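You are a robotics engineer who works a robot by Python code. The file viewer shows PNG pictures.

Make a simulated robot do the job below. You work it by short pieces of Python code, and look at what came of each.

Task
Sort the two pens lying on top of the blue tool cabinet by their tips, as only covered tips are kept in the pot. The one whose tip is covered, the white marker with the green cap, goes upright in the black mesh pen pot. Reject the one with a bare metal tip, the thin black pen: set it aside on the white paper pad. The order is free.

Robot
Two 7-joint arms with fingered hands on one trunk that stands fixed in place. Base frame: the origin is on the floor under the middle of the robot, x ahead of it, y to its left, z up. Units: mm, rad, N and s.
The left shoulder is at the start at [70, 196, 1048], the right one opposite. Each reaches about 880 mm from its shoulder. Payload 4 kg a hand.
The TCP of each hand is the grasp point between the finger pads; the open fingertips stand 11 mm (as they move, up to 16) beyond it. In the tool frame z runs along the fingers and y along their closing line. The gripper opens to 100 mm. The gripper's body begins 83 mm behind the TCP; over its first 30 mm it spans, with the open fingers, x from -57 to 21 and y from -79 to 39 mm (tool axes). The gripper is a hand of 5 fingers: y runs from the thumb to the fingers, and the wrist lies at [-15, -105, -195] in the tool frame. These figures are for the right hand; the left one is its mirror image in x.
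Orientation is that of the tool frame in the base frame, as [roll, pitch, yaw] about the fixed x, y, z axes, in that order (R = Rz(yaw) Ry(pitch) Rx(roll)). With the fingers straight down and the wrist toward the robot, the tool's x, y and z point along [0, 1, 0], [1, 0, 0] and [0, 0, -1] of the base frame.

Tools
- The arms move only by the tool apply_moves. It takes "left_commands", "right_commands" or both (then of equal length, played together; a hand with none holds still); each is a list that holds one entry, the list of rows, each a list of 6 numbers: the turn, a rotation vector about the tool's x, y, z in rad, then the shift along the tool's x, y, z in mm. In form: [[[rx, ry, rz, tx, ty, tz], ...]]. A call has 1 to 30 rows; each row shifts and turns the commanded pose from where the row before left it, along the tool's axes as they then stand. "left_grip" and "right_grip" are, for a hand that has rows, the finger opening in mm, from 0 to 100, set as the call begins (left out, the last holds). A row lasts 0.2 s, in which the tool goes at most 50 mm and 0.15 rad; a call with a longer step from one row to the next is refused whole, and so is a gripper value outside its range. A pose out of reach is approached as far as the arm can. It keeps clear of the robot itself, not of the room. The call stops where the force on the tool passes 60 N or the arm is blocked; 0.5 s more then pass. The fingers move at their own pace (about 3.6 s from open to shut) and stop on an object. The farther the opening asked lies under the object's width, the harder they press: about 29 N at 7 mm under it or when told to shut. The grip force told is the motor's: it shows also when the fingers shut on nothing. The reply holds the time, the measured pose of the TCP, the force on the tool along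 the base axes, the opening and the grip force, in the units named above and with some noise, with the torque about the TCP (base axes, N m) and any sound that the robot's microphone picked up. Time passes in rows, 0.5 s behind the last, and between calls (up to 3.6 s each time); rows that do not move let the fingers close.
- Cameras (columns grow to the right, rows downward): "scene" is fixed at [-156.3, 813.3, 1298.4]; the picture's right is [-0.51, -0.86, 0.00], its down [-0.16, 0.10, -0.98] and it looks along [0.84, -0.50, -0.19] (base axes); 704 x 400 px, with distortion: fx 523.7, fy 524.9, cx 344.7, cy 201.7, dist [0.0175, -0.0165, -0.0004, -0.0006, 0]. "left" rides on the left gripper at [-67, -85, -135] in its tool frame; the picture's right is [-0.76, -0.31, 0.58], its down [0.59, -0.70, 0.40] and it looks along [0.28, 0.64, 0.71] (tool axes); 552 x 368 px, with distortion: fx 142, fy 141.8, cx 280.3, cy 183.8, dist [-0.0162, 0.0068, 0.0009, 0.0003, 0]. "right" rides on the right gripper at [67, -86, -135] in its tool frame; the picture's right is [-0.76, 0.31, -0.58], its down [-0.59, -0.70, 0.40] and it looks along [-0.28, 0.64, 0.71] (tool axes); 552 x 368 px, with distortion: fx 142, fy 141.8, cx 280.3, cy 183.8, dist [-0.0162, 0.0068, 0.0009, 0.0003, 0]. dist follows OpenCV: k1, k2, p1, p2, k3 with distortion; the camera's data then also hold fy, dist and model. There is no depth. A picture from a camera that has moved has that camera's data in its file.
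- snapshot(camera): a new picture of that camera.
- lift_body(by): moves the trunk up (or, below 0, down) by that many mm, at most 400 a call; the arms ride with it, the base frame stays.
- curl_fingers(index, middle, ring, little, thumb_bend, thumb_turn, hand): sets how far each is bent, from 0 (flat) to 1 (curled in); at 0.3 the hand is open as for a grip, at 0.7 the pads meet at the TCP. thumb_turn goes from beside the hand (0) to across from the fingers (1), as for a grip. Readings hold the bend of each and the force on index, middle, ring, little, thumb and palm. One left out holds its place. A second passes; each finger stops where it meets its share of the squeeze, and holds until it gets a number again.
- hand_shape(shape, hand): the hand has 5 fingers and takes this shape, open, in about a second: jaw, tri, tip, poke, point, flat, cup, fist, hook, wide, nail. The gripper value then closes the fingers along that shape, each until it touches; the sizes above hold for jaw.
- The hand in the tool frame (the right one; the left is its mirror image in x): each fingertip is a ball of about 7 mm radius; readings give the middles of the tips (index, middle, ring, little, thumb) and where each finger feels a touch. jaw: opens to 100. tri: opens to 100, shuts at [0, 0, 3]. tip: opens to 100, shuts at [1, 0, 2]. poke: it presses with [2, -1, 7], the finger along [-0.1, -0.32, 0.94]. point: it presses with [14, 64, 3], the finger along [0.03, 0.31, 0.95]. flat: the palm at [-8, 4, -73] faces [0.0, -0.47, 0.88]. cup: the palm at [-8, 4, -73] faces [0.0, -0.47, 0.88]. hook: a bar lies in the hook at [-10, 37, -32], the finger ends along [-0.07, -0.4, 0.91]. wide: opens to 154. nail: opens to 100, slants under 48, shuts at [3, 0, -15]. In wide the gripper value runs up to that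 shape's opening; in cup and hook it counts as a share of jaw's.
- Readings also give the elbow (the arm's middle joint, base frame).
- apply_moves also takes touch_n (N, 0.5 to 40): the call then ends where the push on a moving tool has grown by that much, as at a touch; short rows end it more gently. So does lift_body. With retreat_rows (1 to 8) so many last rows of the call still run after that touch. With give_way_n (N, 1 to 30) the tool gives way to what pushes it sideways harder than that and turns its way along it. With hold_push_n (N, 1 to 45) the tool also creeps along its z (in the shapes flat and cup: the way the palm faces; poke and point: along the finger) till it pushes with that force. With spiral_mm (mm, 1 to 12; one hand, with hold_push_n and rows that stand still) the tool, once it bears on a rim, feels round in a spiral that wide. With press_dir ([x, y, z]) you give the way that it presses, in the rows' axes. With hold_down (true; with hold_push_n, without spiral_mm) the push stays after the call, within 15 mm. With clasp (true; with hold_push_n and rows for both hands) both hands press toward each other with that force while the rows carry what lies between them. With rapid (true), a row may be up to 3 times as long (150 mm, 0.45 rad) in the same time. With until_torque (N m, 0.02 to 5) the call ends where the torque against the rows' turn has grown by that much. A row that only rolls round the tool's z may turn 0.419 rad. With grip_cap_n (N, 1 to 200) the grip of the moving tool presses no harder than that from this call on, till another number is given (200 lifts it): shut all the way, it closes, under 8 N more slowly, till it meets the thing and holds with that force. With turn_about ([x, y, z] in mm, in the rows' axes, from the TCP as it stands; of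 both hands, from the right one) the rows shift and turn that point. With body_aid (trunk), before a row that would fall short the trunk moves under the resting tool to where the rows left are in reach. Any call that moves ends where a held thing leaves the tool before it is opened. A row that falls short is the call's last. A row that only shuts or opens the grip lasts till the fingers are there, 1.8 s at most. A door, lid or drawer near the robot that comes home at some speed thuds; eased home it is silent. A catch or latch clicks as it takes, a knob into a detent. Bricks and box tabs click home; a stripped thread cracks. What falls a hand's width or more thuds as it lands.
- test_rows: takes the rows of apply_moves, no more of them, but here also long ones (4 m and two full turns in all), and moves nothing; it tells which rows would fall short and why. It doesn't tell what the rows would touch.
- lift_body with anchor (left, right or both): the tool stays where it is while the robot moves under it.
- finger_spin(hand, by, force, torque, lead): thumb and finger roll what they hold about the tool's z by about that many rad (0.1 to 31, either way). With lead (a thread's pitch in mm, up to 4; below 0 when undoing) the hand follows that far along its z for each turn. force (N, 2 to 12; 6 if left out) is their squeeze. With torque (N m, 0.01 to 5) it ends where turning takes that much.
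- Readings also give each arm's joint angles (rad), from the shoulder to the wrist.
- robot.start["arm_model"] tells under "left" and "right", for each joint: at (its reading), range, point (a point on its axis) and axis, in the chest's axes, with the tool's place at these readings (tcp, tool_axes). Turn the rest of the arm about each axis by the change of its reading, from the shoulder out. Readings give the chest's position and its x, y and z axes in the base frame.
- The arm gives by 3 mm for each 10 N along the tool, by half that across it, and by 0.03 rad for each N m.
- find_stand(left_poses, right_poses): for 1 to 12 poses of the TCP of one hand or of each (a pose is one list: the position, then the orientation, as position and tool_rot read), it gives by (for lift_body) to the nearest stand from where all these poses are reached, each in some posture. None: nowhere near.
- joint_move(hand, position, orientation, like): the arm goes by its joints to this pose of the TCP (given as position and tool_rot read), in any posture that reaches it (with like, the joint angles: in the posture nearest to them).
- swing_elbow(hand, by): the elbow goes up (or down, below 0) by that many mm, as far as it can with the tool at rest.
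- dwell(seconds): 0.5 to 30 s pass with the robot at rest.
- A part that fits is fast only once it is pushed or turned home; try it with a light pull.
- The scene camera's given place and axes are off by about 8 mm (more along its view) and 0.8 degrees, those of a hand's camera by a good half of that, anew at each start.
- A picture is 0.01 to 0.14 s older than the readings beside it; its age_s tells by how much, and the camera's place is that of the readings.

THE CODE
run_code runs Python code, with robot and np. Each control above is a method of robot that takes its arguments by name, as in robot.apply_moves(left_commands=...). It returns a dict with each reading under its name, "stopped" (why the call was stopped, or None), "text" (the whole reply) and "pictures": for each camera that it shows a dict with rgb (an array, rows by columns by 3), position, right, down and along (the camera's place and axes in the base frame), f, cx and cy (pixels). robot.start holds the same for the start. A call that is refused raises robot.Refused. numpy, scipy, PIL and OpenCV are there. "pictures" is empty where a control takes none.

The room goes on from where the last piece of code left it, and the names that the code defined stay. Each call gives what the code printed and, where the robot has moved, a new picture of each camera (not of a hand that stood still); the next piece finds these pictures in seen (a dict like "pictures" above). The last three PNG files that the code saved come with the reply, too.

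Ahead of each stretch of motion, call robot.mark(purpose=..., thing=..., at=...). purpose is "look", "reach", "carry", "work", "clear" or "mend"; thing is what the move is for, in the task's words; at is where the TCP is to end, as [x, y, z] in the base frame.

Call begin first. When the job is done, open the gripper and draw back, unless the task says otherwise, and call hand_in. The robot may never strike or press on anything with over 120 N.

Request:
begin()

```text
The code runs in /workdir/runs/start0.
t: 0.0
left_position: [301.4, 439.1, 1336.4]
left_tool_rot: [3.141, 0.001, 1.572]
left_wrist_force: [1.2, -0.6, 0.7]
left_wrist_torque: [0.0, 0.03, 0.01]
left_grip_width: 99.7
left_finger_force: 0.2
left_shape: jaw
left_bend: [0.3, 0.3, 0.3, 0.3, 0.3, 0.98]
left_finger forces: [0.0, 0.0, 0.0, 0.0, 0.0, 0.0]
left_fingertips: [[-5.7, 55.1, -0.2], [11.2, 57.0, 3.2], [27.8, 58.1, -0.6], [43.3, 52.7, -20.8], [-0.1, -57.4, 2.6]]
left_joint angles: [0.333, 2.121, 0.895, 1.297, 1.984, -2.0, 0.178]
left_elbow: [53.8, 473.9, 1248.0]
right_position: [527.8, 102.1, 1313.0]
right_tool_rot: [-3.14, 0.0, 1.572]
right_wrist_force: [-0.8, 1.1, 0.3]
right_wrist_torque: [0.02, 0.03, 0.03]
right_grip_width: 99.9
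right_finger_force: 0.1
right_shape: jaw
right_bend: [0.3, 0.3, 0.3, 0.3, 0.3, 0.98]
right_finger forces: [0.0, 0.0, 0.1, 0.0, 0.0, 0.0]
right_fingertips: [[6.1, 54.9, 0.2], [-10.8, 56.3, 3.7], [-27.9, 56.0, -0.4], [-42.9, 53.6, -21.4], [-0.2, -58.2, 3.0]]
right_joint angles: [2.578, -0.155, -1.342, 0.644, -1.613, 1.843, -2.325]
right_elbow: [287.9, -114.9, 1301.1]
trunk travel left (down, up): [-248.0, 498.0]
chest position: [50.6, 1.0, 1051.4]
chest axes: [[0.986, 0.0, -0.1668], [0.0, 1.0, -0.0002], [0.1668, 0.0002, 0.986]]
at 0 s; pictures: scene, right, left
```

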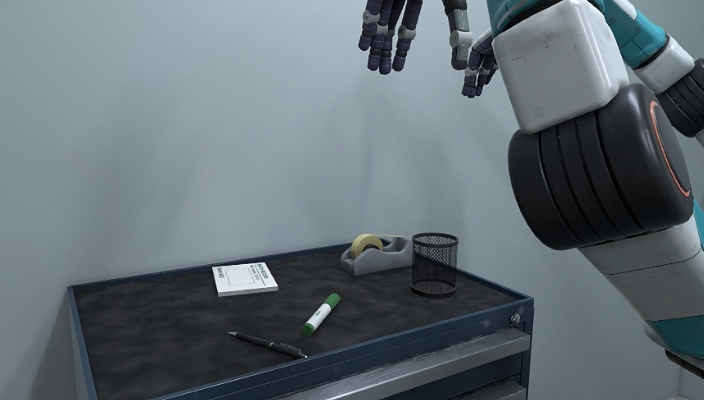

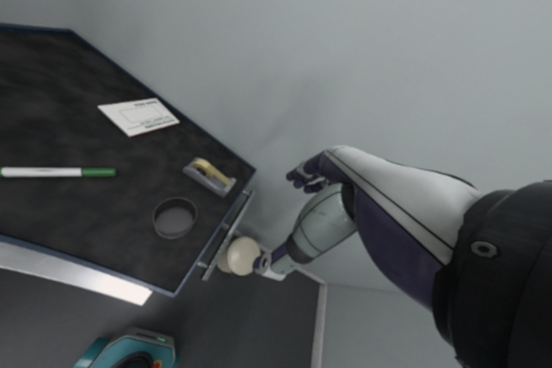

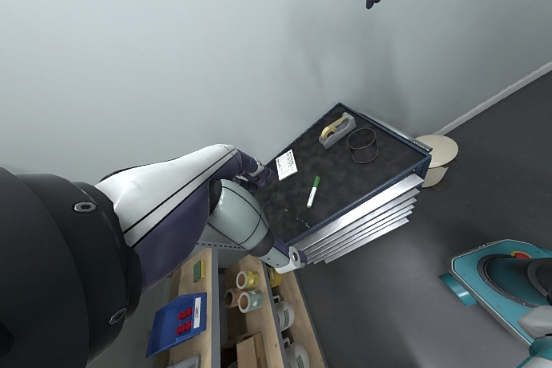

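```python
import cv2, json
from PIL import Image
P0=robot.start["pictures"]
for k,v in P0.items():
    print(k,{a:(b if a!='rgb' else b.shape) for a,b in v.items()})
print(robot.start.keys())
print(json.dumps(robot.start["arm_model"]))
def crop(p,x0,y0,x1,y1,s,name,g=1.0):
    im=p['rgb'][y0:y1,x0:x1]
    im=(255*(im/255.)**g).astype(np.uint8)
    im=cv2.resize(im,None,fx=s,fy=s,interpolation=cv2.INTER_CUBIC)
    Image.fromarray(im).save(name)
crop(P0['scene'],190,210,490,380,5,'a.png',0.7)
crop(P0['right'],0,80,270,310,5,'b.png',0.7)
crop(P0['left'],250,90,450,270,6,'c.png',0.7)
```

```text
scene {'position': array([-156.3,  813.3, 1298.4]), 'right': array([-0.5141, -0.8577,  0.    ]), 'down': array([-0.1632,  0.0978, -0.9817]), 'along': array([ 0.8421, -0.5047, -0.1902]), 'f': 523.7, 'cx': 344.7, 'cy': 201.7, 'fy': 524.9, 'dist': array([ 0.0175, -0.0165, -0.0004, -0.0006,  0.    ]), 'model': 'radial', 'age_s': 0.078, 'rgb': (400, 704, 3)}
right {'position': array([ 440.7,  168.5, 1446. ]), 'right': array([ 0.3069, -0.7575,  0.5763]), 'down': array([-0.704 , -0.5882, -0.3981]), 'along': array([ 0.6404, -0.2835, -0.7137]), 'f': 142.0, 'cx': 280.3, 'cy': 183.8, 'fy': 141.8, 'dist': array([-0.0162,  0.0068,  0.0009,  0.0003,  0.    ]), 'model': 'radial', 'age_s': 0.044, 'rgb': (368, 552, 3)}
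left {'position': array([ 216.2,  372.2, 1471.7]), 'right': array([-0.3088, -0.7558, -0.5775]), 'down': array([-0.7025,  0.5906, -0.3973]), 'along': array([ 0.6413,  0.283 , -0.7132]), 'f': 142.0, 'cx': 280.3, 'cy': 183.8, 'fy': 141.8, 'dist': array([-0.0162,  0.0068,  0.0009,  0.0003,  0.    ]), 'model': 'radial', 'age_s': 0.024, 'rgb': (368, 552, 3)}
dict_keys(['stopped', 'text', 't', 'left_position', 'left_tool_rot', 'left_wrist_force', 'left_wrist_torque', 'left_grip_width', 'left_finger_force', 'left_shape', 'left_bend', 'left_finger forces', 'left_fingertips', 'left_joint angles', 'left_elbow', 'right_position', 'right_tool_rot', 'right_wrist_force', 'right_wrist_torque', 'right_grip_width', 'right_finger_force', 'right_shape', 'right_bend', 'right_finger forces', 'right_fingertips', 'right_joint angles', 'right_elbow', 'trunk travel left (down, up)', 'chest position', 'chest axes', 'pictures', 'arm_model'])
{"left": {"at": [0.33371, 2.12127, 0.89448, 1.29643, 1.98392, -1.99945, 0.1782], "range": [[-1.15192, 2.96706], [-0.40143, 2.56563], [-2.56563, 2.56563], [0.03491, 2.51327], [-2.86234, 2.86234], [-2.00713, 2.00713], [-3.00197, 3.00197]], "point": [[19.6, 125.0, 0.3], [19.6, 196.0, 0.3], [1.9, 283.7, 51.2], [-28.0, 476.0, 195.3], [-4.3, 487.9, 297.8], [63.1, 453.0, 499.4], [103.0, 453.0, 461.6]], "axis": [[0.0, -1.0, -0.0002], [0.9447, 0.0, 0.3279], [0.1716, -0.8521, -0.4944], [0.9117, 0.3275, -0.2481], [-0.3129, 0.1621, -0.9359], [-0.1222, -0.984, -0.1295], [-0.7267, -0.0002, 0.687]], "slides": [false, false, false, false, false, false, false], "tcp": [199.3, 438.1, 324.7], "tool_axes": [[0.0004, 1.0, 0.0007], [0.986, -0.0005, 0.1669], [0.1669, 0.0007, -0.986]]}, "right": {"at": [2.5782, -0.15568, -1.34163, 0.64403, -1.61251, 1.84359, -2.3246], "range": [[-1.15192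, 2.96706], [-0.40143, 2.56563], [-2.56563, 2.56563], [0.03491, 2.51327], [-2.86234, 2.86234], [-2.00713, 2.00713], [-3.00197, 3.00197]], "point": [[19.6, -125.4, 0.2], [19.6, -196.4, 0.2], [73.9, -180.4, 86.2], [192.2, -113.9, 286.7], [234.6, -63.4, 369.5], [290.2, 87.7, 512.6], [330.1, 87.7, 474.8]], "axis": [[0.0, -1.0, -0.0002], [0.8457, 0.0001, -0.5337], [0.5272, 0.155, 0.8355], [-0.8048, -0.2245, 0.5495], [0.2579, 0.7016, 0.6643], [-0.5007, 0.6851, -0.5291], [0.7263, -0.0002, -0.6874]], "slides": [false, false, false, false, false, false, false], "tcp": [426.4, 102.7, 337.9], "tool_axes": [[0.0008, 1.0, 0.0006], [0.9861, -0.0009, 0.1663], [0.1663, 0.0004, -0.9861]]}}
at 0 s; pictures: a.png, b.png, c.png
```

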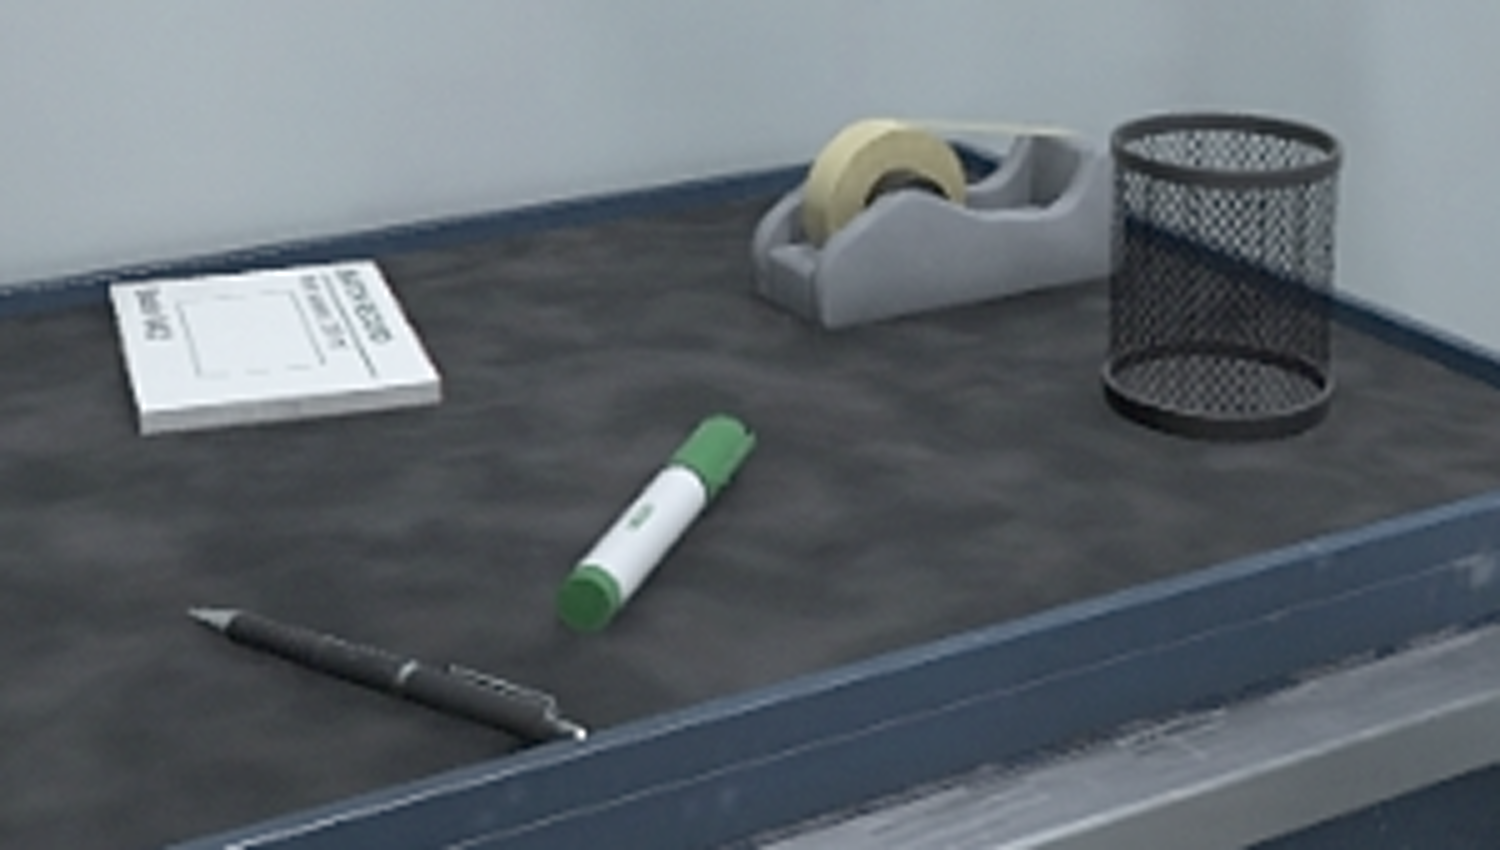

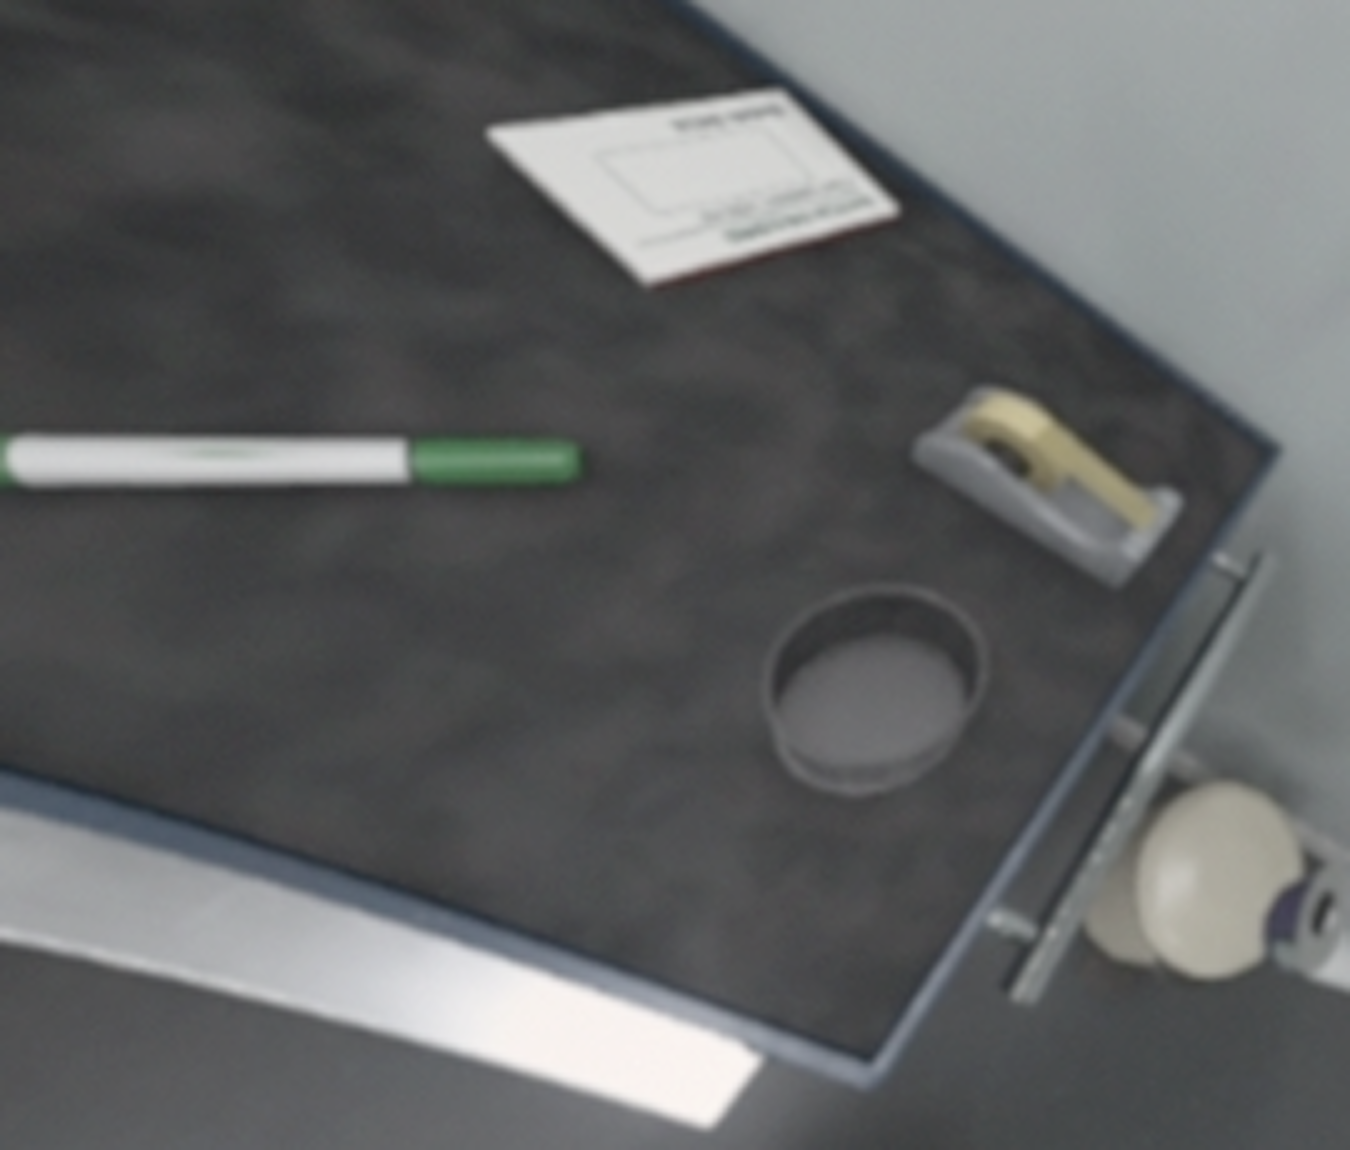

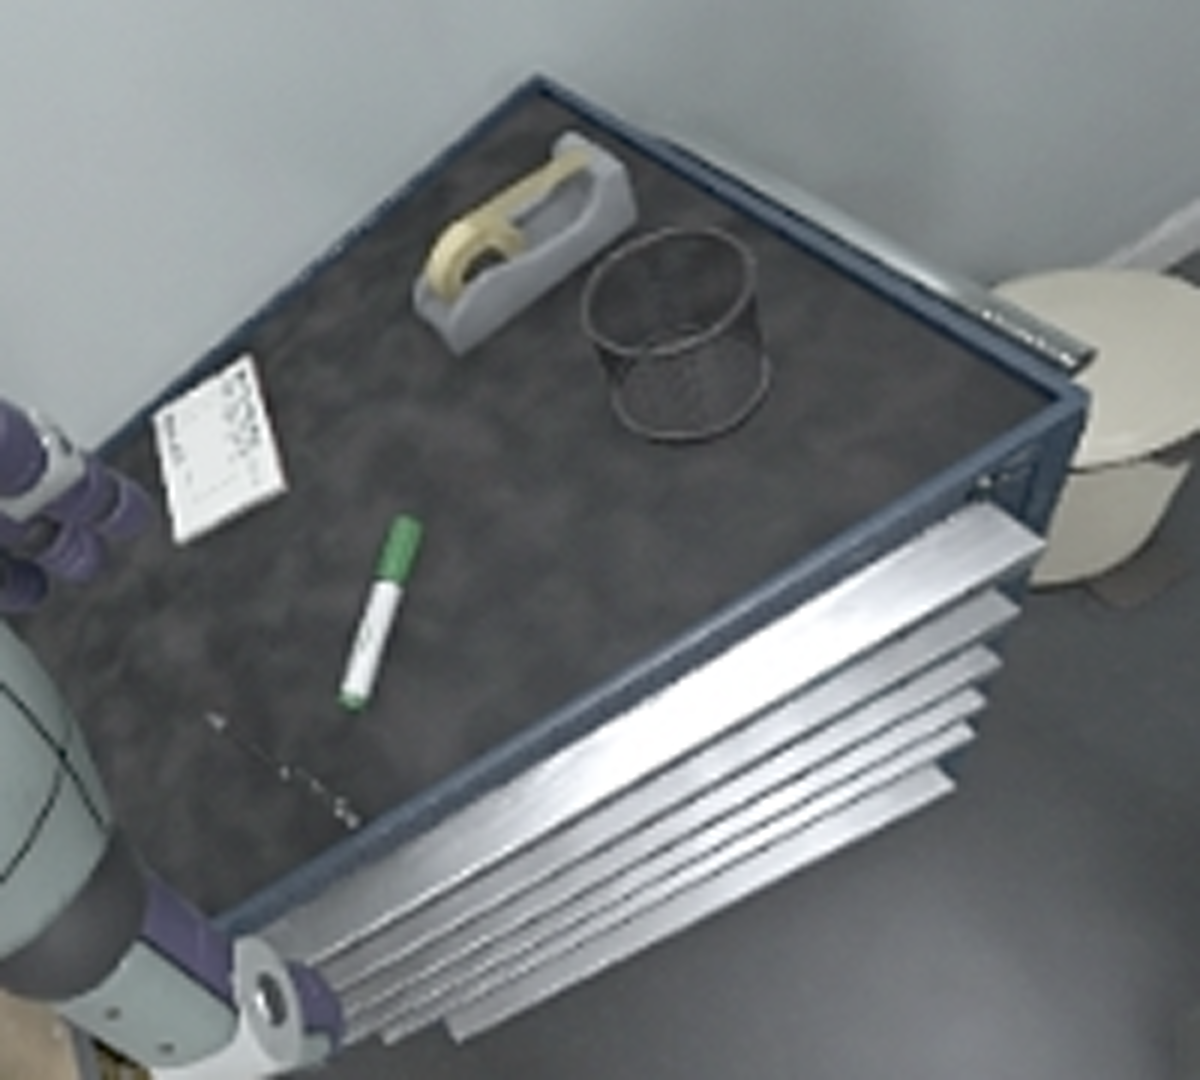

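```python
from scipy.spatial.transform import Rotation as Rot, Slerp
from scipy.optimize import least_squares
np.set_printoptions(precision=3,suppress=True,linewidth=160)
def KK(p): return np.array([[p['f'],0,p['cx']],[0,p['fy'],p['cy']],[0,0,1.]])
def RC(p):
    M=np.array([p['right'],p['down'],p['along']]).T
    u,_,v=np.linalg.svd(M); return u@v
def ray(p,uv):
    n=cv2.undistortPoints(np.array([[uv]],float),KK(p),np.array(p['dist'],float))[0,0]
    d=RC(p)@np.array([n[0],n[1],1]); return np.array(p['position'],float),d/np.linalg.norm(d)
def proj(p,X):
    X=np.atleast_2d(X).astype(float); Xc=(X-p['position'])@RC(p)
    return cv2.projectPoints(Xc,np.zeros(3),np.zeros(3),KK(p),np.array(p['dist'],float))[0][:,0]
def tri(obs):
    A=np.zeros((3,3));b=np.zeros(3);rs=[ray(p,uv) for p,uv in obs]
    for o,d in rs:
        M=np.eye(3)-np.outer(d,d);A+=M;b+=M@o
    X=np.linalg.solve(A,b); return X,[round(float(np.linalg.norm(np.cross(X-o,d))),1) for o,d in rs]
def onz(p,uv,z):
    o,d=ray(p,uv); return o+d*(z-o[2])/d[2]
def un(x0,y0,s): return lambda X,Y:(x0+(X+.5)/s-.5,y0+(Y+.5)/s-.5)
S=un(190,210,5);Rr=un(0,80,5);L=un(250,90,6)
obs0={
'padA':dict(scene=S(108,284),right=Rr(780,88),left=L(153,415)),
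'padB':dict(scene=S(372,260),right=Rr(901,212),left=L(247,355)),
'padC':dict(scene=S(441,377),right=Rr(647,285),left=L(287,485)),
'padD':dict(scene=S(140,413),right=Rr(486,131),left=L(177,539)),
'mcap':dict(scene=S(728,435),right=Rr(580,461),left=L(408,520)),
'mbnd':dict(scene=S(688,484),right=Rr(411,460),left=L(390,583)),
'mbutt':dict(scene=S(585,603),left=L(351,703)),
'ptip':dict(scene=S(188,612),left=L(207,714)),
'pring':dict(scene=S(406,673),left=L(285,771)),
'pend':dict(scene=S(584,735),left=L(356,823)),
'potrim':dict(scene=S(1226,148),right=Rr(875,688),left=L(670,290)),
'cabFR':dict(scene=S(970,143),right=Rr(1280,447),left=L(538,73)),
'cabNR':dict(scene=(533.5,297.5),right=Rr(873,1088),left=L(1088,396)),
'tape':dict(scene=S(828,330),left=L(459,355)),
}
for k,o in obs0.items():
    print(k,*tri([(P0[c],uv) for c,uv in o.items()]))
crop(P0['scene'],50,220,560,400,3,'a.png',0.7)
crop(P0['scene'],215,280,355,370,10,'b.png',0.6)
crop(P0['scene'],395,220,475,305,12,'c.png',0.6)
```

```text
padA [826.945 531.679 978.486] [1.7, 3.0, 4.7]
padB [806.608 428.797 976.405] [1.1, 4.9, 5.9]
padC [659.08  460.234 976.264] [2.6, 5.5, 3.0]
padD [683.849 562.089 976.723] [0.5, 4.8, 4.5]
mcap [562.837 400.18  976.306] [0.6, 5.1, 4.5]
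mbnd [528.866 434.291 978.286] [0.5, 4.3, 3.9]
mbutt [475.355 499.664 975.583] [1.3, 1.3]
ptip [532.266 598.328 974.526] [2.1, 2.1]
pring [460.79  561.102 975.877] [1.4, 1.4]
pend [407.433 533.806 973.816] [0.7, 0.7]
potrim [ 522.704  217.86  1060.073] [3.8, 7.3, 4.4]
cabFR [840.979 112.679 977.035] [5.7, 1.3, 4.6]
cabNR [393.815 112.745 974.333] [1.8, 5.5, 3.7]
tape [662.43  302.438 968.267] [3.4, 3.4]
at 0 s; pictures: a.png, b.png, c.png
```

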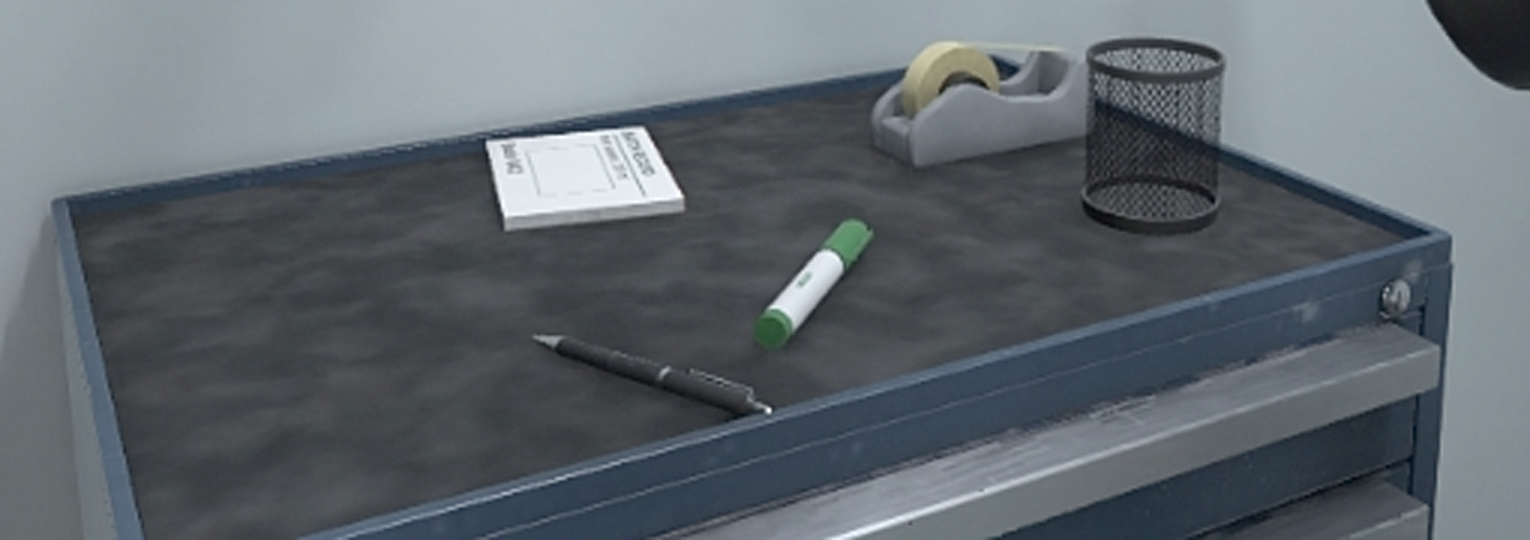

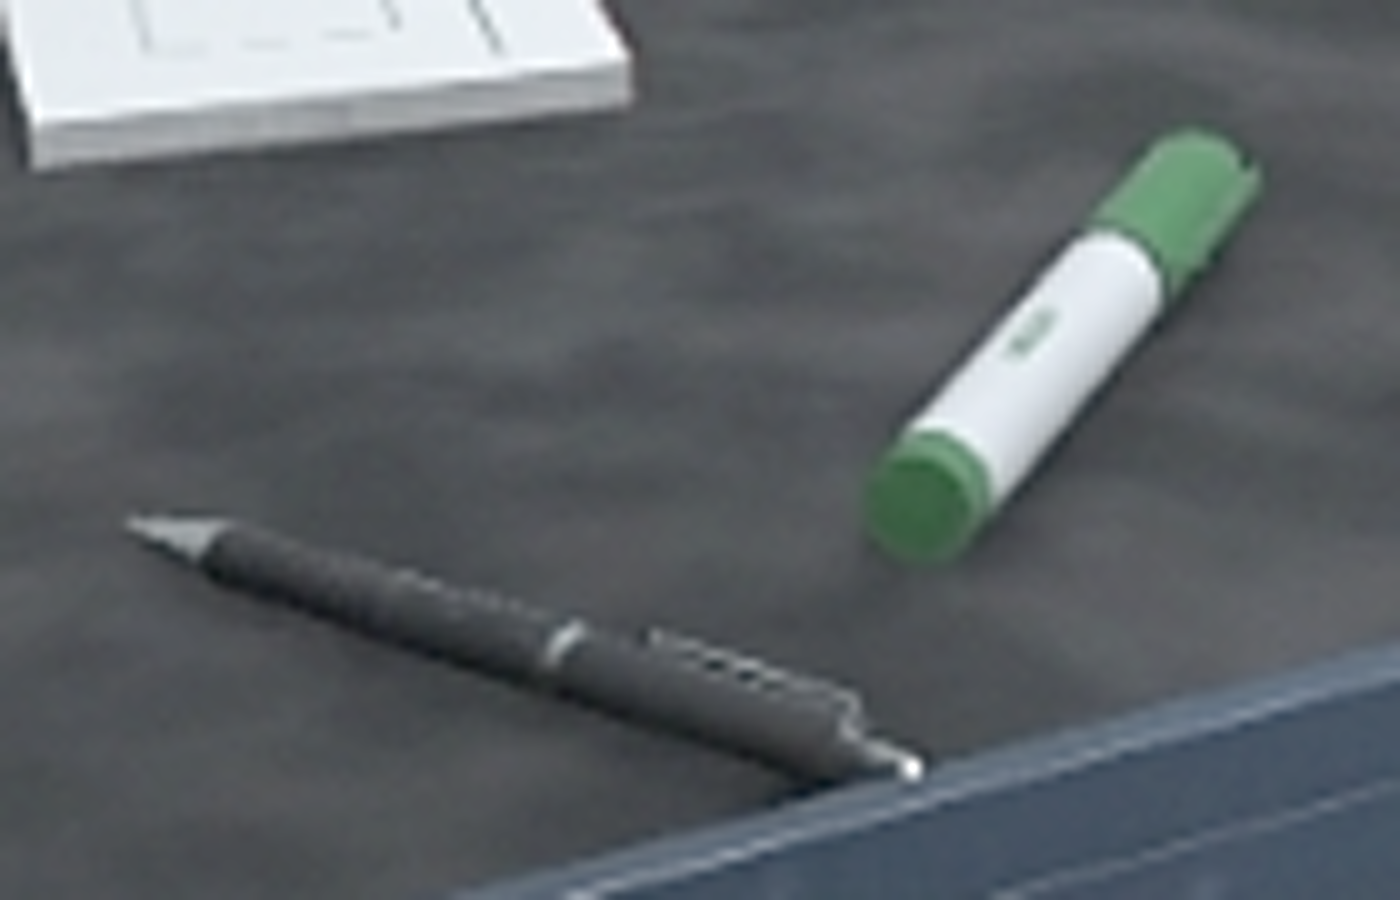

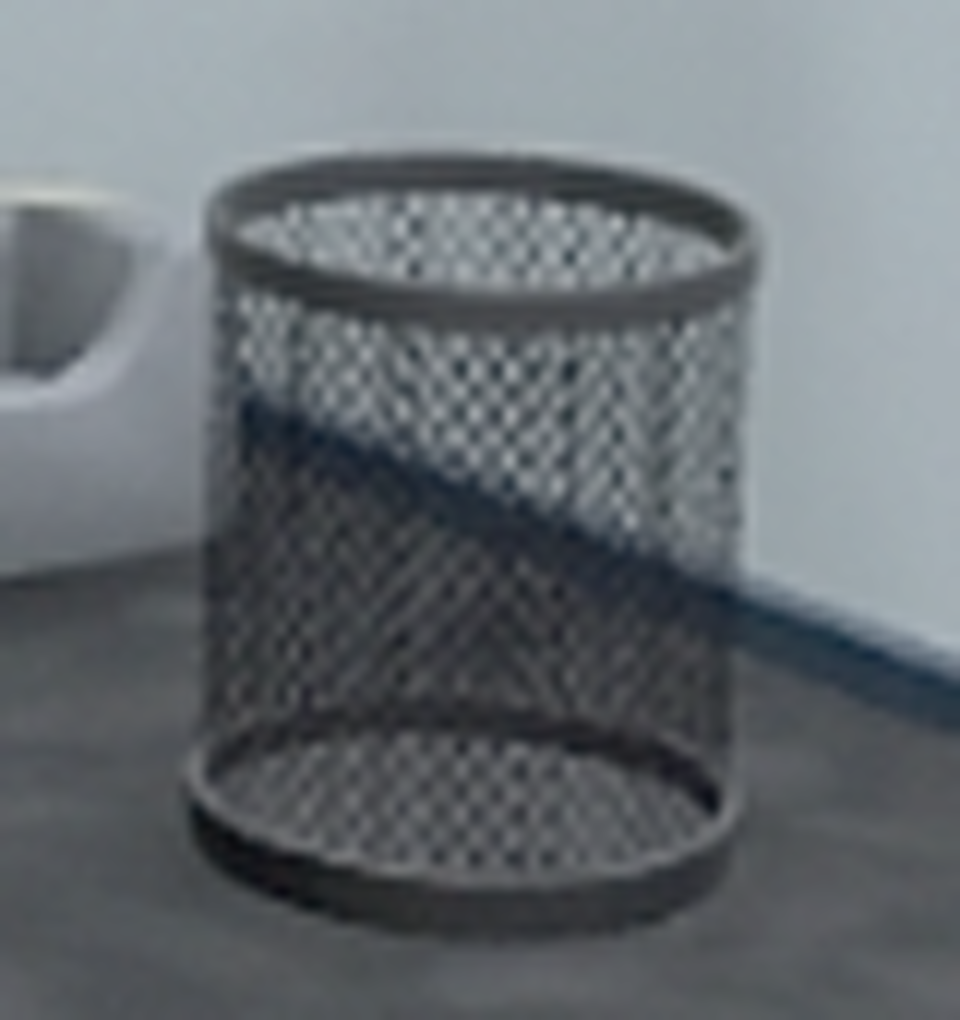

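```python
def Rtool(r,h='left'): return Rot.from_euler('xyz',r[h+'_tool_rot']).as_matrix()
def corr(p,c):
    q=dict(p); R=RC(p); R2=R@Rot.from_rotvec(c[3:]).as_matrix()
    q['position']=np.array(p['position'])+R@c[:3]; q['right'],q['down'],q['along']=R2.T; return q
views={'scene':('scene',P0['scene']),'left':('left',P0['left']),'right':('right',P0['right'])}
obs={k:dict(v) for k,v in obs0.items()}
obs['cabFL']=dict(scene=un(50,220,3)(52,199))
hts=dict(padA=(8,1),padB=(8,1),padC=(8,1),padD=(8,1),mcap=(10,1),mbnd=(10,2),mbutt=(9,1),ptip=(5.5,.7),pring=(7,2),pend=(6,1),tape=(0,1),cabFR=(12,3),cabNR=(12,3),cabFL=(12,3))
def BA(obs,zprior=None,extra=None,verbose=True):
    names=list(obs); cams=['scene','left','right']
    X0=[tri([(views[v][1],uv) for v,uv in obs[k].items()])[0] if len(obs[k])>1 else onz(views[list(obs[k])[0]][1],list(obs[k].values())[0],976) for k in names]
    def unp(x): return {c:x[6*i:6*i+6] for i,c in enumerate(cams)},x[18],dict(zip(names,x[19:].reshape(-1,3)))
    def f(x):
        C,zt,X=unp(x); r=[]
        for c in cams:
            k=1 if c=='scene' else .55
            r+=list(C[c][:3]/(k*np.array([5,5,8])))+list(C[c][3:]/(k*0.009))
        V={v:corr(p,C[c]) for v,(c,p) in views.items()}
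        for k in names:
            sg=1.5 if k in('potrim','mbnd','pring') else .5
            for v,uv in obs[k].items(): r+=list((proj(V[v],X[k])[0]-uv)/sg)
            if k in hts: r.append((X[k][2]-zt-hts[k][0])/hts[k][1])
        r.append((X['cabFR'][2]-X['cabNR'][2])/.7); r.append((X['cabFR'][2]-X['cabFL'][2])/.7)
        if zprior: r.append((zt-zprior[0])/zprior[1])
        if extra: r+=list(extra(C,zt,X,V))
        return np.array(r)
    s=least_squares(f,np.r_[np.zeros(18),966,np.ravel(X0)],loss='soft_l1',f_scale=2,x_scale='jac')
    C,zt,X=unp(s.x); sd=np.sqrt(np.diag(np.linalg.inv(s.jac.T@s.jac)))
    if verbose:
        print('cost',s.cost,'zt',zt,sd[18]); print(C)
        for i,k in enumerate(names): print(k,X[k].round(1),sd[19+3*i:22+3*i].round(1))
    return C,zt,X
C,zt,X=BA(obs)
def Rdown(deg):
    a=np.radians(deg); y=np.array([np.cos(a),np.sin(a),0]); z=np.array([0,0,-1.]); return np.array([np.cross(y,z),y,z]).T
def pose(p,R): return [float(v) for v in p]+[float(v) for v in Rot.from_matrix(R).as_euler('xyz')]
def rows_from(poses,p0,R0):
    rows=[]
    for p,R in poses:
        rows.append([float(v) for v in np.r_[Rot.from_matrix(R0.T@R).as_rotvec(),R0.T@(np.array(p)-p0)]]); p0,R0=np.array(p,float),R
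    return rows
st=robot.start
p0=np.array(st['left_position']);R0=Rtool(st)
ps=[([470,566,1060],Rdown(117)),([470,566,965],Rdown(117)),([470,566,1030],Rdown(117)),([744,496,1030],Rdown(95)),([744,496,972],Rdown(95))]
print(robot.test_rows(left_commands=[rows_from(ps,p0,R0)])['text'])
print(robot.find_stand(left_poses=[pose(*q) for q in ps])['text'])
```

```text
cost 14.597242398197533 zt 966.8363530751693 5.2091156686426885
{'scene': array([ 5.187, -0.46 , -5.78 ,  0.001, -0.007, -0.007]), 'left': array([ 1.285, -0.191, -0.91 , -0.001,  0.004,  0.001]), 'right': array([-0.957, -2.752,  1.086, -0.002, -0.   ,  0.01 ])}
padA [832.5 532.2 975.2] [7.  4.  5.3]
padB [810.7 428.5 974.8] [6.7 3.5 5.3]
padC [663.1 460.7 975.4] [5.2 3.3 5.3]
padD [687.5 563.2 974.7] [5.5 3.9 5.2]
mcap [564.1 399.9 976.7] [4.3 2.9 5.2]
mbnd [530.3 434.4 977.5] [4.5 3.5 5.4]
mbutt [473.3 498.5 975.3] [4.  3.3 5.2]
ptip [531.2 597.4 972.2] [4.5 3.9 5.2]
pring [460.2 559.4 973.9] [5.6 4.2 5.5]
pend [406.2 532.1 972.8] [3.6 3.4 5.2]
potrim [ 522.2  219.3 1062.2] [4.5 3.5 5.3]
cabFR [838.9 112.5 978.2] [7.2 4.1 5.4]
cabNR [392.8 114.7 978.2] [3.3 3.5 5.4]
tape [662.6 300.  967.1] [5.5 3.3 5.3]
cabFL [838.1 784.6 978.2] [11.1  5.9  5.4]
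left hand would fall short: row 4, 5 (row 4: joint 2 at its end (1 is at the shoulder); short by 94.0 mm and 0.14 rad; no clear posture reaches the last pose from here; it does with the tool turned by [0.052, -0.524, 0.0] rad about the base axes; with body_aid the robot looks for a place from which the rows are in reach)
left fingertips at the last pose, as now bent (base frame): [[745.0, 550.0, 974.0], [728.0, 551.0, 970.0], [711.0, 550.0, 974.0], [696.0, 544.0, 995.0], [749.0, 437.0, 970.0]]
by: None
at 0 s; pictures: scene
```

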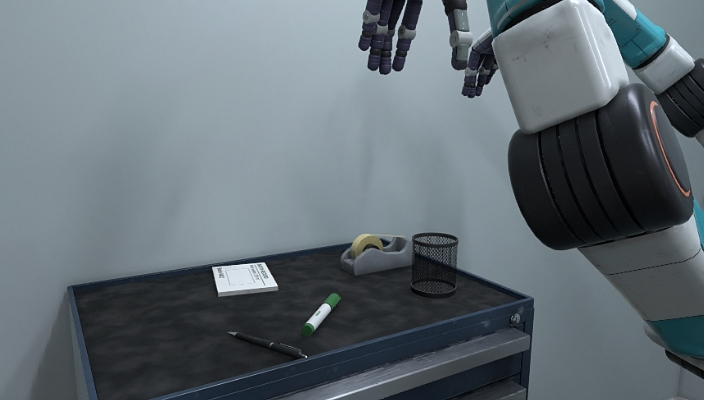

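```python
AM=st['arm_model']['left']
q_at=np.array(AM['at']);qr=np.array(AM['range']);JP=np.array(AM['point']);JA=np.array(AM['axis']);JA/=np.linalg.norm(JA,axis=1)[:,None]
TCP0=np.array(AM['tcp']);TA0=np.array(AM['tool_axes']).T
def rod(a,t):
    K=np.array([[0,-a[2],a[1]],[a[2],0,-a[0]],[-a[1],a[0],0]]); return np.eye(3)+np.sin(t)*K+(1-np.cos(t))*K@K
def chest(r): return np.array(r['chest position']),np.array(r['chest axes']).T
def FK(q,ch):
    R=ch[1].copy();t=ch[0].copy();pts=[]
    for i in range(7):
        pts.append(R@JP[i]+t)
        Ri=rod(JA[i],q[i]-q_at[i]); t=t+R@(JP[i]-Ri@JP[i]); R=R@Ri
    return R@TCP0+t,R@TA0,np.array(pts)
def IK(p,R,q0,ch,w=0.5):
    def f(q):
        a,B,_=FK(q,ch); return np.r_[a-p,300*Rot.from_matrix(B@R.T).as_rotvec(),w*(q-q0)]
    s=least_squares(f,np.clip(q0,qr[:,0]+.011,qr[:,1]-.011),bounds=(qr[:,0]+.01,qr[:,1]-.01)); return s.x,np.linalg.norm(s.fun[:6])
ch0=chest(st); print(FK(q_at,ch0))
print('j6,j7 in tool',(JP[5]-TCP0)@TA0,(JP[6]-TCP0)@TA0,JA[6]@TA0, np.linalg.norm(JP[3]-JP[1]),np.linalg.norm(JP[5]-JP[3]))
def Rx(d): return Rot.from_euler('x',d,degrees=True).as_matrix()
def Ry(d): return Rot.from_euler('y',d,degrees=True).as_matrix()
def Rz(d): return Rot.from_euler('z',d,degrees=True).as_matrix()
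W=(JP[5]-TCP0)@TA0; sh=FK(q_at,ch0)[2][1]
for yaw in (45,60,78,95,110):
    for t in (0,-15,-30):
        R=Rdown(yaw)@Rx(t); p=np.array([748,496,975.]); w=p+R@W
        fs=robot.find_stand(left_poses=[pose(p,R)])['text']
        q,e=IK(p,R,np.array([1.7,.6,.9,.7,1.9,-1,0]),ch0)
        print(yaw,t,'z',R[:,2].round(2),w.round(),round(np.linalg.norm(w-sh)),fs,q.round(2),round(e,1))
```

```text
(array([ 301.27 ,  439.165, 1338.223]), array([[ 0.001,  1.   ,  0.   ],
       [ 1.   , -0.   ,  0.001],
       [ 0.   ,  0.   , -1.   ]]), array([[  69.976,  126.   , 1048.402],
       [  69.976,  197.   , 1048.387],
       [  61.014,  284.71 , 1101.51 ],
       [  55.568,  477.039, 1248.541],
       [  96.033,  488.96 , 1345.65 ],
       [ 196.117,  454.1  , 1533.193],
       [ 229.153,  454.092, 1489.267]]))
j6,j7 in tool [  14.968 -105.143 -194.976] [  14.957  -72.111 -151.045] [-0.    -0.602 -0.799] 344.5152536535937 318.28449538109766
45 0 z [ 0.  0. -1.] [ 663.  432. 1170.] 650 by: None [ 1.67  0.52 -0.49  0.59  0.24 -1.46  0.52] 0.0
45 -15 z [ 0.18  0.18 -0.97] [ 630.  399. 1136.] 602 by: 0.0 [ 1.39  0.57 -0.35  1.05  0.07 -1.45  0.61] 0.0
45 -30 z [ 0.35  0.35 -0.87] [ 604.  373. 1091.] 564 by: -100.0 [ 1.18  0.53 -0.2   1.29 -0.19 -1.32  0.63] 0.0
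60 0 z [ 0.  0. -1.] [ 682.  412. 1170.] 661 by: None [ 1.79  0.43 -0.61  0.35  0.17 -1.44  0.77] 0.0
60 -15 z [ 0.13  0.22 -0.97] [ 659.  372. 1136.] 621 by: -100.0 [ 1.49  0.52 -0.48  0.9  -0.06 -1.54  0.86] 0.0
60 -30 z [ 0.25  0.43 -0.87] [ 641.  340. 1091.] 590 by: -100.0 [ 1.31  0.52 -0.42  1.13 -0.31 -1.47  0.91] 0.0
78 0 z [ 0.  0. -1.] [ 711.  396. 1170.] 683 by: None [ 1.84  0.34 -0.51  0.18 -0.08 -1.49  1.05] 16.0
78 -15 z [ 0.05  0.25 -0.97] [ 702.  350. 1136.] 656 by: None [ 1.7   0.39 -0.71  0.47 -0.09 -1.56  1.16] 0.0
78 -30 z [ 0.1   0.49 -0.87] [ 694.  315. 1091.] 637 by: -100.0 [ 1.53  0.43 -0.7   0.75 -0.33 -1.6   1.22] 0.0
95 0 z [ 0.  0. -1.] [ 742.  390. 1170.] 710 by: None [ 1.83  0.32 -0.47  0.18 -0.19 -1.61  1.31] 37.9
95 -15 z [-0.02  0.26 -0.97] [ 746.  343. 1136.] 698 by: None [ 1.78  0.25 -0.41  0.18 -0.49 -1.58  1.36] 28.0
95 -30 z [-0.04  0.5  -0.87] [ 750.  307. 1091.] 690 by: None [ 1.72  0.2  -0.48  0.18 -0.68 -1.56  1.43] 21.7
110 0 z [ 0.  0. -1.] [ 770.  392. 1170.] 737 by: None [ 1.82  0.27 -0.06  0.18 -0.62 -1.71  1.49] 59.5
110 -15 z [-0.09  0.24 -0.97] [ 786.  348. 1136.] 737 by: None [ 1.93  0.15  2.51  0.18  2.82 -1.55  1.61] 59.7
110 -30 z [-0.17  0.47 -0.87] [ 798.  314. 1091.] 739 by: None [ 1.86  0.09  2.36  0.18  2.73 -1.56  1.65] 61.3
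at 0 s; pictures: scene
```

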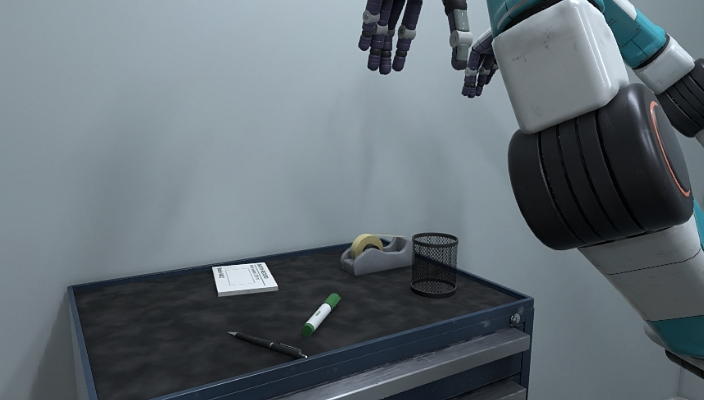

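```python
from scipy.interpolate import PchipInterpolator
from scipy.spatial.transform import RotationSpline
def path(p0,R0,wps,vmax=40,wmax=0.13,nmin=2,ramp=0.22):
    P=np.array([p0]+[w[0] for w in wps],float); Rs=Rot.from_matrix([R0]+[w[1] for w in wps])
    d=[max(np.linalg.norm(P[i+1]-P[i])/vmax,(Rs[i].inv()*Rs[i+1]).magnitude()/wmax,1e-3) for i in range(len(P)-1)]
    s=np.r_[0,np.cumsum(d)]; fp=PchipInterpolator(s,P); fr=Slerp(s,Rs)
    u=np.linspace(0,1,1001); v=np.clip(np.minimum(u,1-u)/ramp,0.05,1); c=np.r_[0,np.cumsum(v[1:])]; c/=c[-1]
    for n in range(nmin,200):
        ss=np.clip(np.interp(np.arange(1,n+1)/n,u,c)*s[-1],0,s[-1])
        poses=list(zip(fp(ss),fr(ss).as_matrix())); rows=np.array(rows_from(poses,np.array(p0,float),R0))
        if np.linalg.norm(rows[:,3:],axis=1).max()<=vmax and np.linalg.norm(rows[:,:3],axis=1).max()<=wmax: return rows.tolist(),poses
def cur(r): return np.array(r['left_position']),Rtool(r)
def show(r):
    print('stopped:',r['stopped'])
    print('\n'.join(l for l in r['text'].split('\n') if not l.startswith('right_')))
    p,R=cur(r); print('tips base',(np.array(r['left_fingertips'])@R.T+p).round(1).tolist())
for t in (-5,-10,-15):
    Rp=Rdown(47)@Rx(t)
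    ps=[([468,565,1040],Rdown(117.6)),([468,565,962],Rdown(117.6)),([468,565,1020],Rdown(117.6)),([748,496,1010],Rp),([748,496,970],Rp)]
    print(t,robot.test_rows(left_commands=[rows_from(ps,p0,R0)])['text'])
rows,poses=path(p0,R0,[([445,550,1130],Rdown(100)),([468,565,1030],Rdown(117.6))],wmax=.145)
print(len(rows)); print(robot.test_rows(left_commands=[rows])['text'])
q=q_at
for p,R in poses:
    q,e=IK(p,R,q,ch0); print(p.round(),q.round(2),FK(q,ch0)[2][3].round(),round(e,1))
```

```text
-5 every row is in reach
left fingertips at the last pose, as now bent (base frame): [[789.0, 531.0, 976.0], [779.0, 544.0, 973.0], [767.0, 556.0, 977.0], [751.0, 562.0, 997.0], [708.0, 453.0, 963.0]]
-10 every row is in reach
left fingertips at the last pose, as now bent (base frame): [[789.0, 530.0, 981.0], [778.0, 544.0, 978.0], [766.0, 556.0, 982.0], [749.0, 560.0, 1002.0], [709.0, 454.0, 958.0]]
-15 every row is in reach
left fingertips at the last pose, as now bent (base frame): [[788.0, 530.0, 986.0], [778.0, 543.0, 982.0], [765.0, 555.0, 987.0], [747.0, 558.0, 1006.0], [710.0, 455.0, 954.0]]
19
every row is in reach
left fingertips at the last pose, as now bent (base frame): [[447.0, 616.0, 1032.0], [431.0, 610.0, 1028.0], [416.0, 603.0, 1032.0], [405.0, 592.0, 1053.0], [494.0, 513.0, 1029.0]]
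[ 303.  441. 1336.] [ 0.34  2.12  0.89  1.3   1.97 -2.    0.19] [  56.  478. 1247.] 0.0
[ 308.  445. 1336.] [ 0.33  2.12  0.88  1.3   1.95 -1.99  0.22] [  56.  477. 1249.] 0.0
[ 317.  452. 1334.] [ 0.33  2.13  0.85  1.31  1.9  -1.97  0.27] [  57.  475. 1251.] 0.0
[ 328.  461. 1329.] [ 0.32  2.14  0.82  1.32  1.84 -1.96  0.35] [  59.  474. 1253.] 0.0
[ 341.  472. 1320.] [ 0.31  2.14  0.78  1.35  1.78 -1.94  0.45] [  61.  474. 1253.] 0.0
[ 354.  482. 1308.] [ 0.3   2.14  0.74  1.38  1.71 -1.93  0.57] [  64.  475. 1252.] 0.0
[ 366.  492. 1293.] [ 0.29  2.14  0.7   1.42  1.65 -1.92  0.69] [  68.  476. 1250.] 0.0
[ 378.  501. 1275.] [ 0.27  2.13  0.66  1.45  1.6  -1.92  0.82] [  73.  477. 1249.] 0.0
[ 390.  510. 1256.] [ 0.24  2.13  0.62  1.49  1.55 -1.92  0.96] [  80.  478. 1247.] 0.0
[ 401.  518. 1234.] [ 0.21  2.13  0.58  1.51  1.51 -1.93  1.11] [  87.  479. 1246.] 0.0
[ 412.  526. 1211.] [ 0.16  2.13  0.55  1.52  1.49 -1.93  1.25] [  97.  479. 1245.] 0.0
[ 422.  534. 1187.] [ 0.1   2.14  0.52  1.52  1.47 -1.94  1.4 ] [ 109.  478. 1244.] 0.0
[ 432.  541. 1162.] [ 0.04  2.15  0.5   1.51  1.47 -1.95  1.54] [ 122.  477. 1243.] 0.0
[ 442.  548. 1137.] [-0.04  2.16  0.48  1.48  1.48 -1.96  1.69] [ 138.  474. 1241.] 0.0
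[ 452.  555. 1108.] [-0.12  2.17  0.47  1.46  1.5  -1.95  1.82] [ 154.  473. 1236.] 0.0
[ 459.  559. 1076.] [-0.19  2.16  0.46  1.45  1.51 -1.94  1.93] [ 167.  475. 1228.] 0.0
[ 464.  563. 1050.] [-0.25  2.16  0.45  1.44  1.53 -1.92  2.01] [ 177.  476. 1221.] 0.0
[ 467.  564. 1035.] [-0.29  2.16  0.45  1.43  1.54 -1.91  2.06] [ 183.  476. 1216.] 0.0
[ 468.  565. 1030.] [-0.3   2.16  0.45  1.43  1.54 -1.9   2.08] [ 186.  476. 1215.] 0.0
at 0 s; pictures: scene
```

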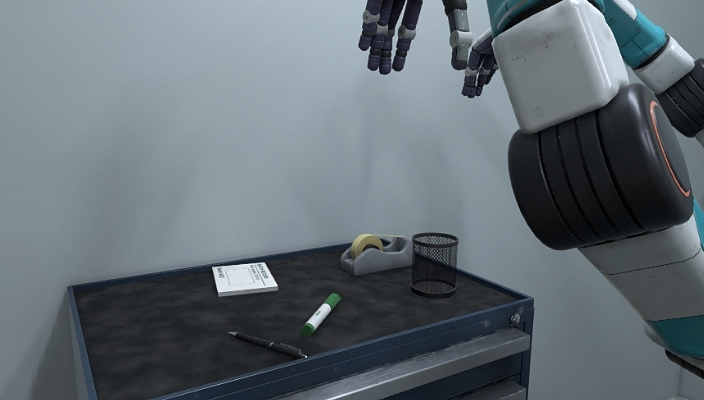

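```python
robot.mark(purpose='reach',thing='thin black pen',at=[464,562,965])
r=robot.hand_shape(shape='nail',hand='left'); show(r)
Rpen=Rdown(117.6)
rows,poses=path(*cur(r),[([445,550,1130],Rdown(100)),([464,562,1010],Rpen)],wmax=.145)
r=robot.apply_moves(left_commands=[rows],left_grip=23); show(r)
```

```text
stopped: None
t: 0.9
left_position: [301.4, 439.2, 1336.4]
left_tool_rot: [3.141, 0.001, 1.572]
left_wrist_force: [-0.8, 0.1, -0.1]
left_wrist_torque: [0.0, -0.01, -0.03]
left_grip_width: 99.7
left_finger_force: 0.0
left_shape: nail
left_bend: [0.3, 0.9, 0.9, 0.91, 0.29, 0.98]
left_finger forces: [0.0, 0.0, 0.0, 0.1, 0.0, 0.0]
left_fingertips: [[-1.1, 55.0, -0.1], [9.2, -11.3, -30.1], [24.7, -15.0, -33.4], [35.8, -14.4, -41.4], [-0.1, -57.4, 2.6]]
left_joint angles: [0.333, 2.121, 0.895, 1.297, 1.984, -2.0, 0.178]
left_elbow: [53.8, 473.9, 1248.0]
trunk travel left (down, up): [-248.0, 498.0]
chest position: [50.6, 1.0, 1051.4]
chest axes: [[0.986, 0.0, -0.1668], [0.0, 1.0, -0.0002], [0.1668, 0.0002, 0.986]]
tips base [[356.4, 438.2, 1336.5], [290.1, 448.4, 1366.5], [286.4, 463.9, 1369.8], [286.9, 475.0, 1377.8], [244.0, 439.0, 1333.8]]
stopped: None
t: 6.0
left_position: [462.7, 561.7, 1010.6]
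left_tool_rot: [3.14, -0.003, -2.663]
left_wrist_force: [-0.7, -0.4, 0.6]
left_wrist_torque: [-0.01, 0.01, -0.01]
left_grip_width: 22.9
left_finger_force: 0.1
left_shape: nail
left_bend: [0.72, 0.91, 0.94, 0.96, 0.48, 1.0]
left_finger forces: [0.1, 0.0, 0.1, 0.0, 0.1, 0.0]
left_fingertips: [[-3.3, 19.1, -14.1], [7.6, -11.7, -32.7], [23.9, -15.5, -41.2], [33.5, -16.4, -48.5], [-2.6, -19.3, -14.5]]
left_joint angles: [-0.223, 2.269, 0.197, 1.484, 1.691, -1.733, 2.114]
left_elbow: [184.3, 455.3, 1244.4]
left joints allow a turn about the tool's z of: [3.142, -1.047]
trunk travel left (down, up): [-248.0, 498.0]
chest position: [50.6, 1.0, 1051.7]
chest axes: [[0.986, 0.0, -0.1666], [0.0, 1.0, -0.0002], [0.1666, 0.0002, 0.986]]
tips base [[456.9, 580.2, 1024.7], [461.5, 547.8, 1043.3], [448.8, 536.9, 1051.8], [440.7, 531.7, 1059.2], [473.9, 545.8, 1025.1]]
at 6 s; pictures: scene, left
```

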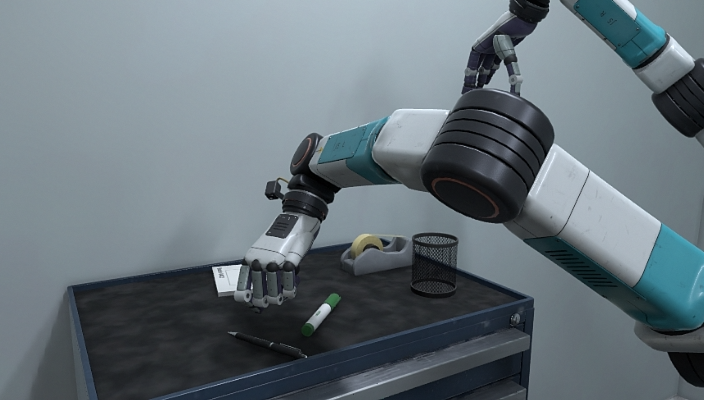

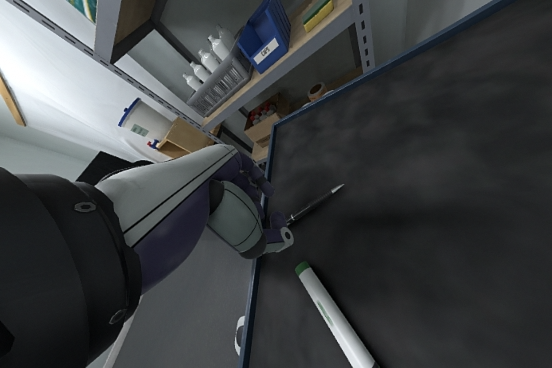

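```python
P1=dict(seen); r1=r
crop(P1['left'],240,160,360,290,9,'a.png',0.6)
crop(P1['scene'],205,160,365,375,6,'b.png',0.6)
crop(P1['left'],250,100,310,160,12,'c.png',0.6)
V=corr(P1['left'],C['left'])
for k in ('ptip','pring','pend','mbutt'): print(k,(proj(V,X[k])[0]-[240,160]+.5)*9-.5)
```

```text
ptip [937.06  231.801]
pring [481.634 537.749]
pend [204.958 722.101]
mbutt [ 548.636 1005.675]
at 6 s; pictures: a.png, b.png, c.png
```

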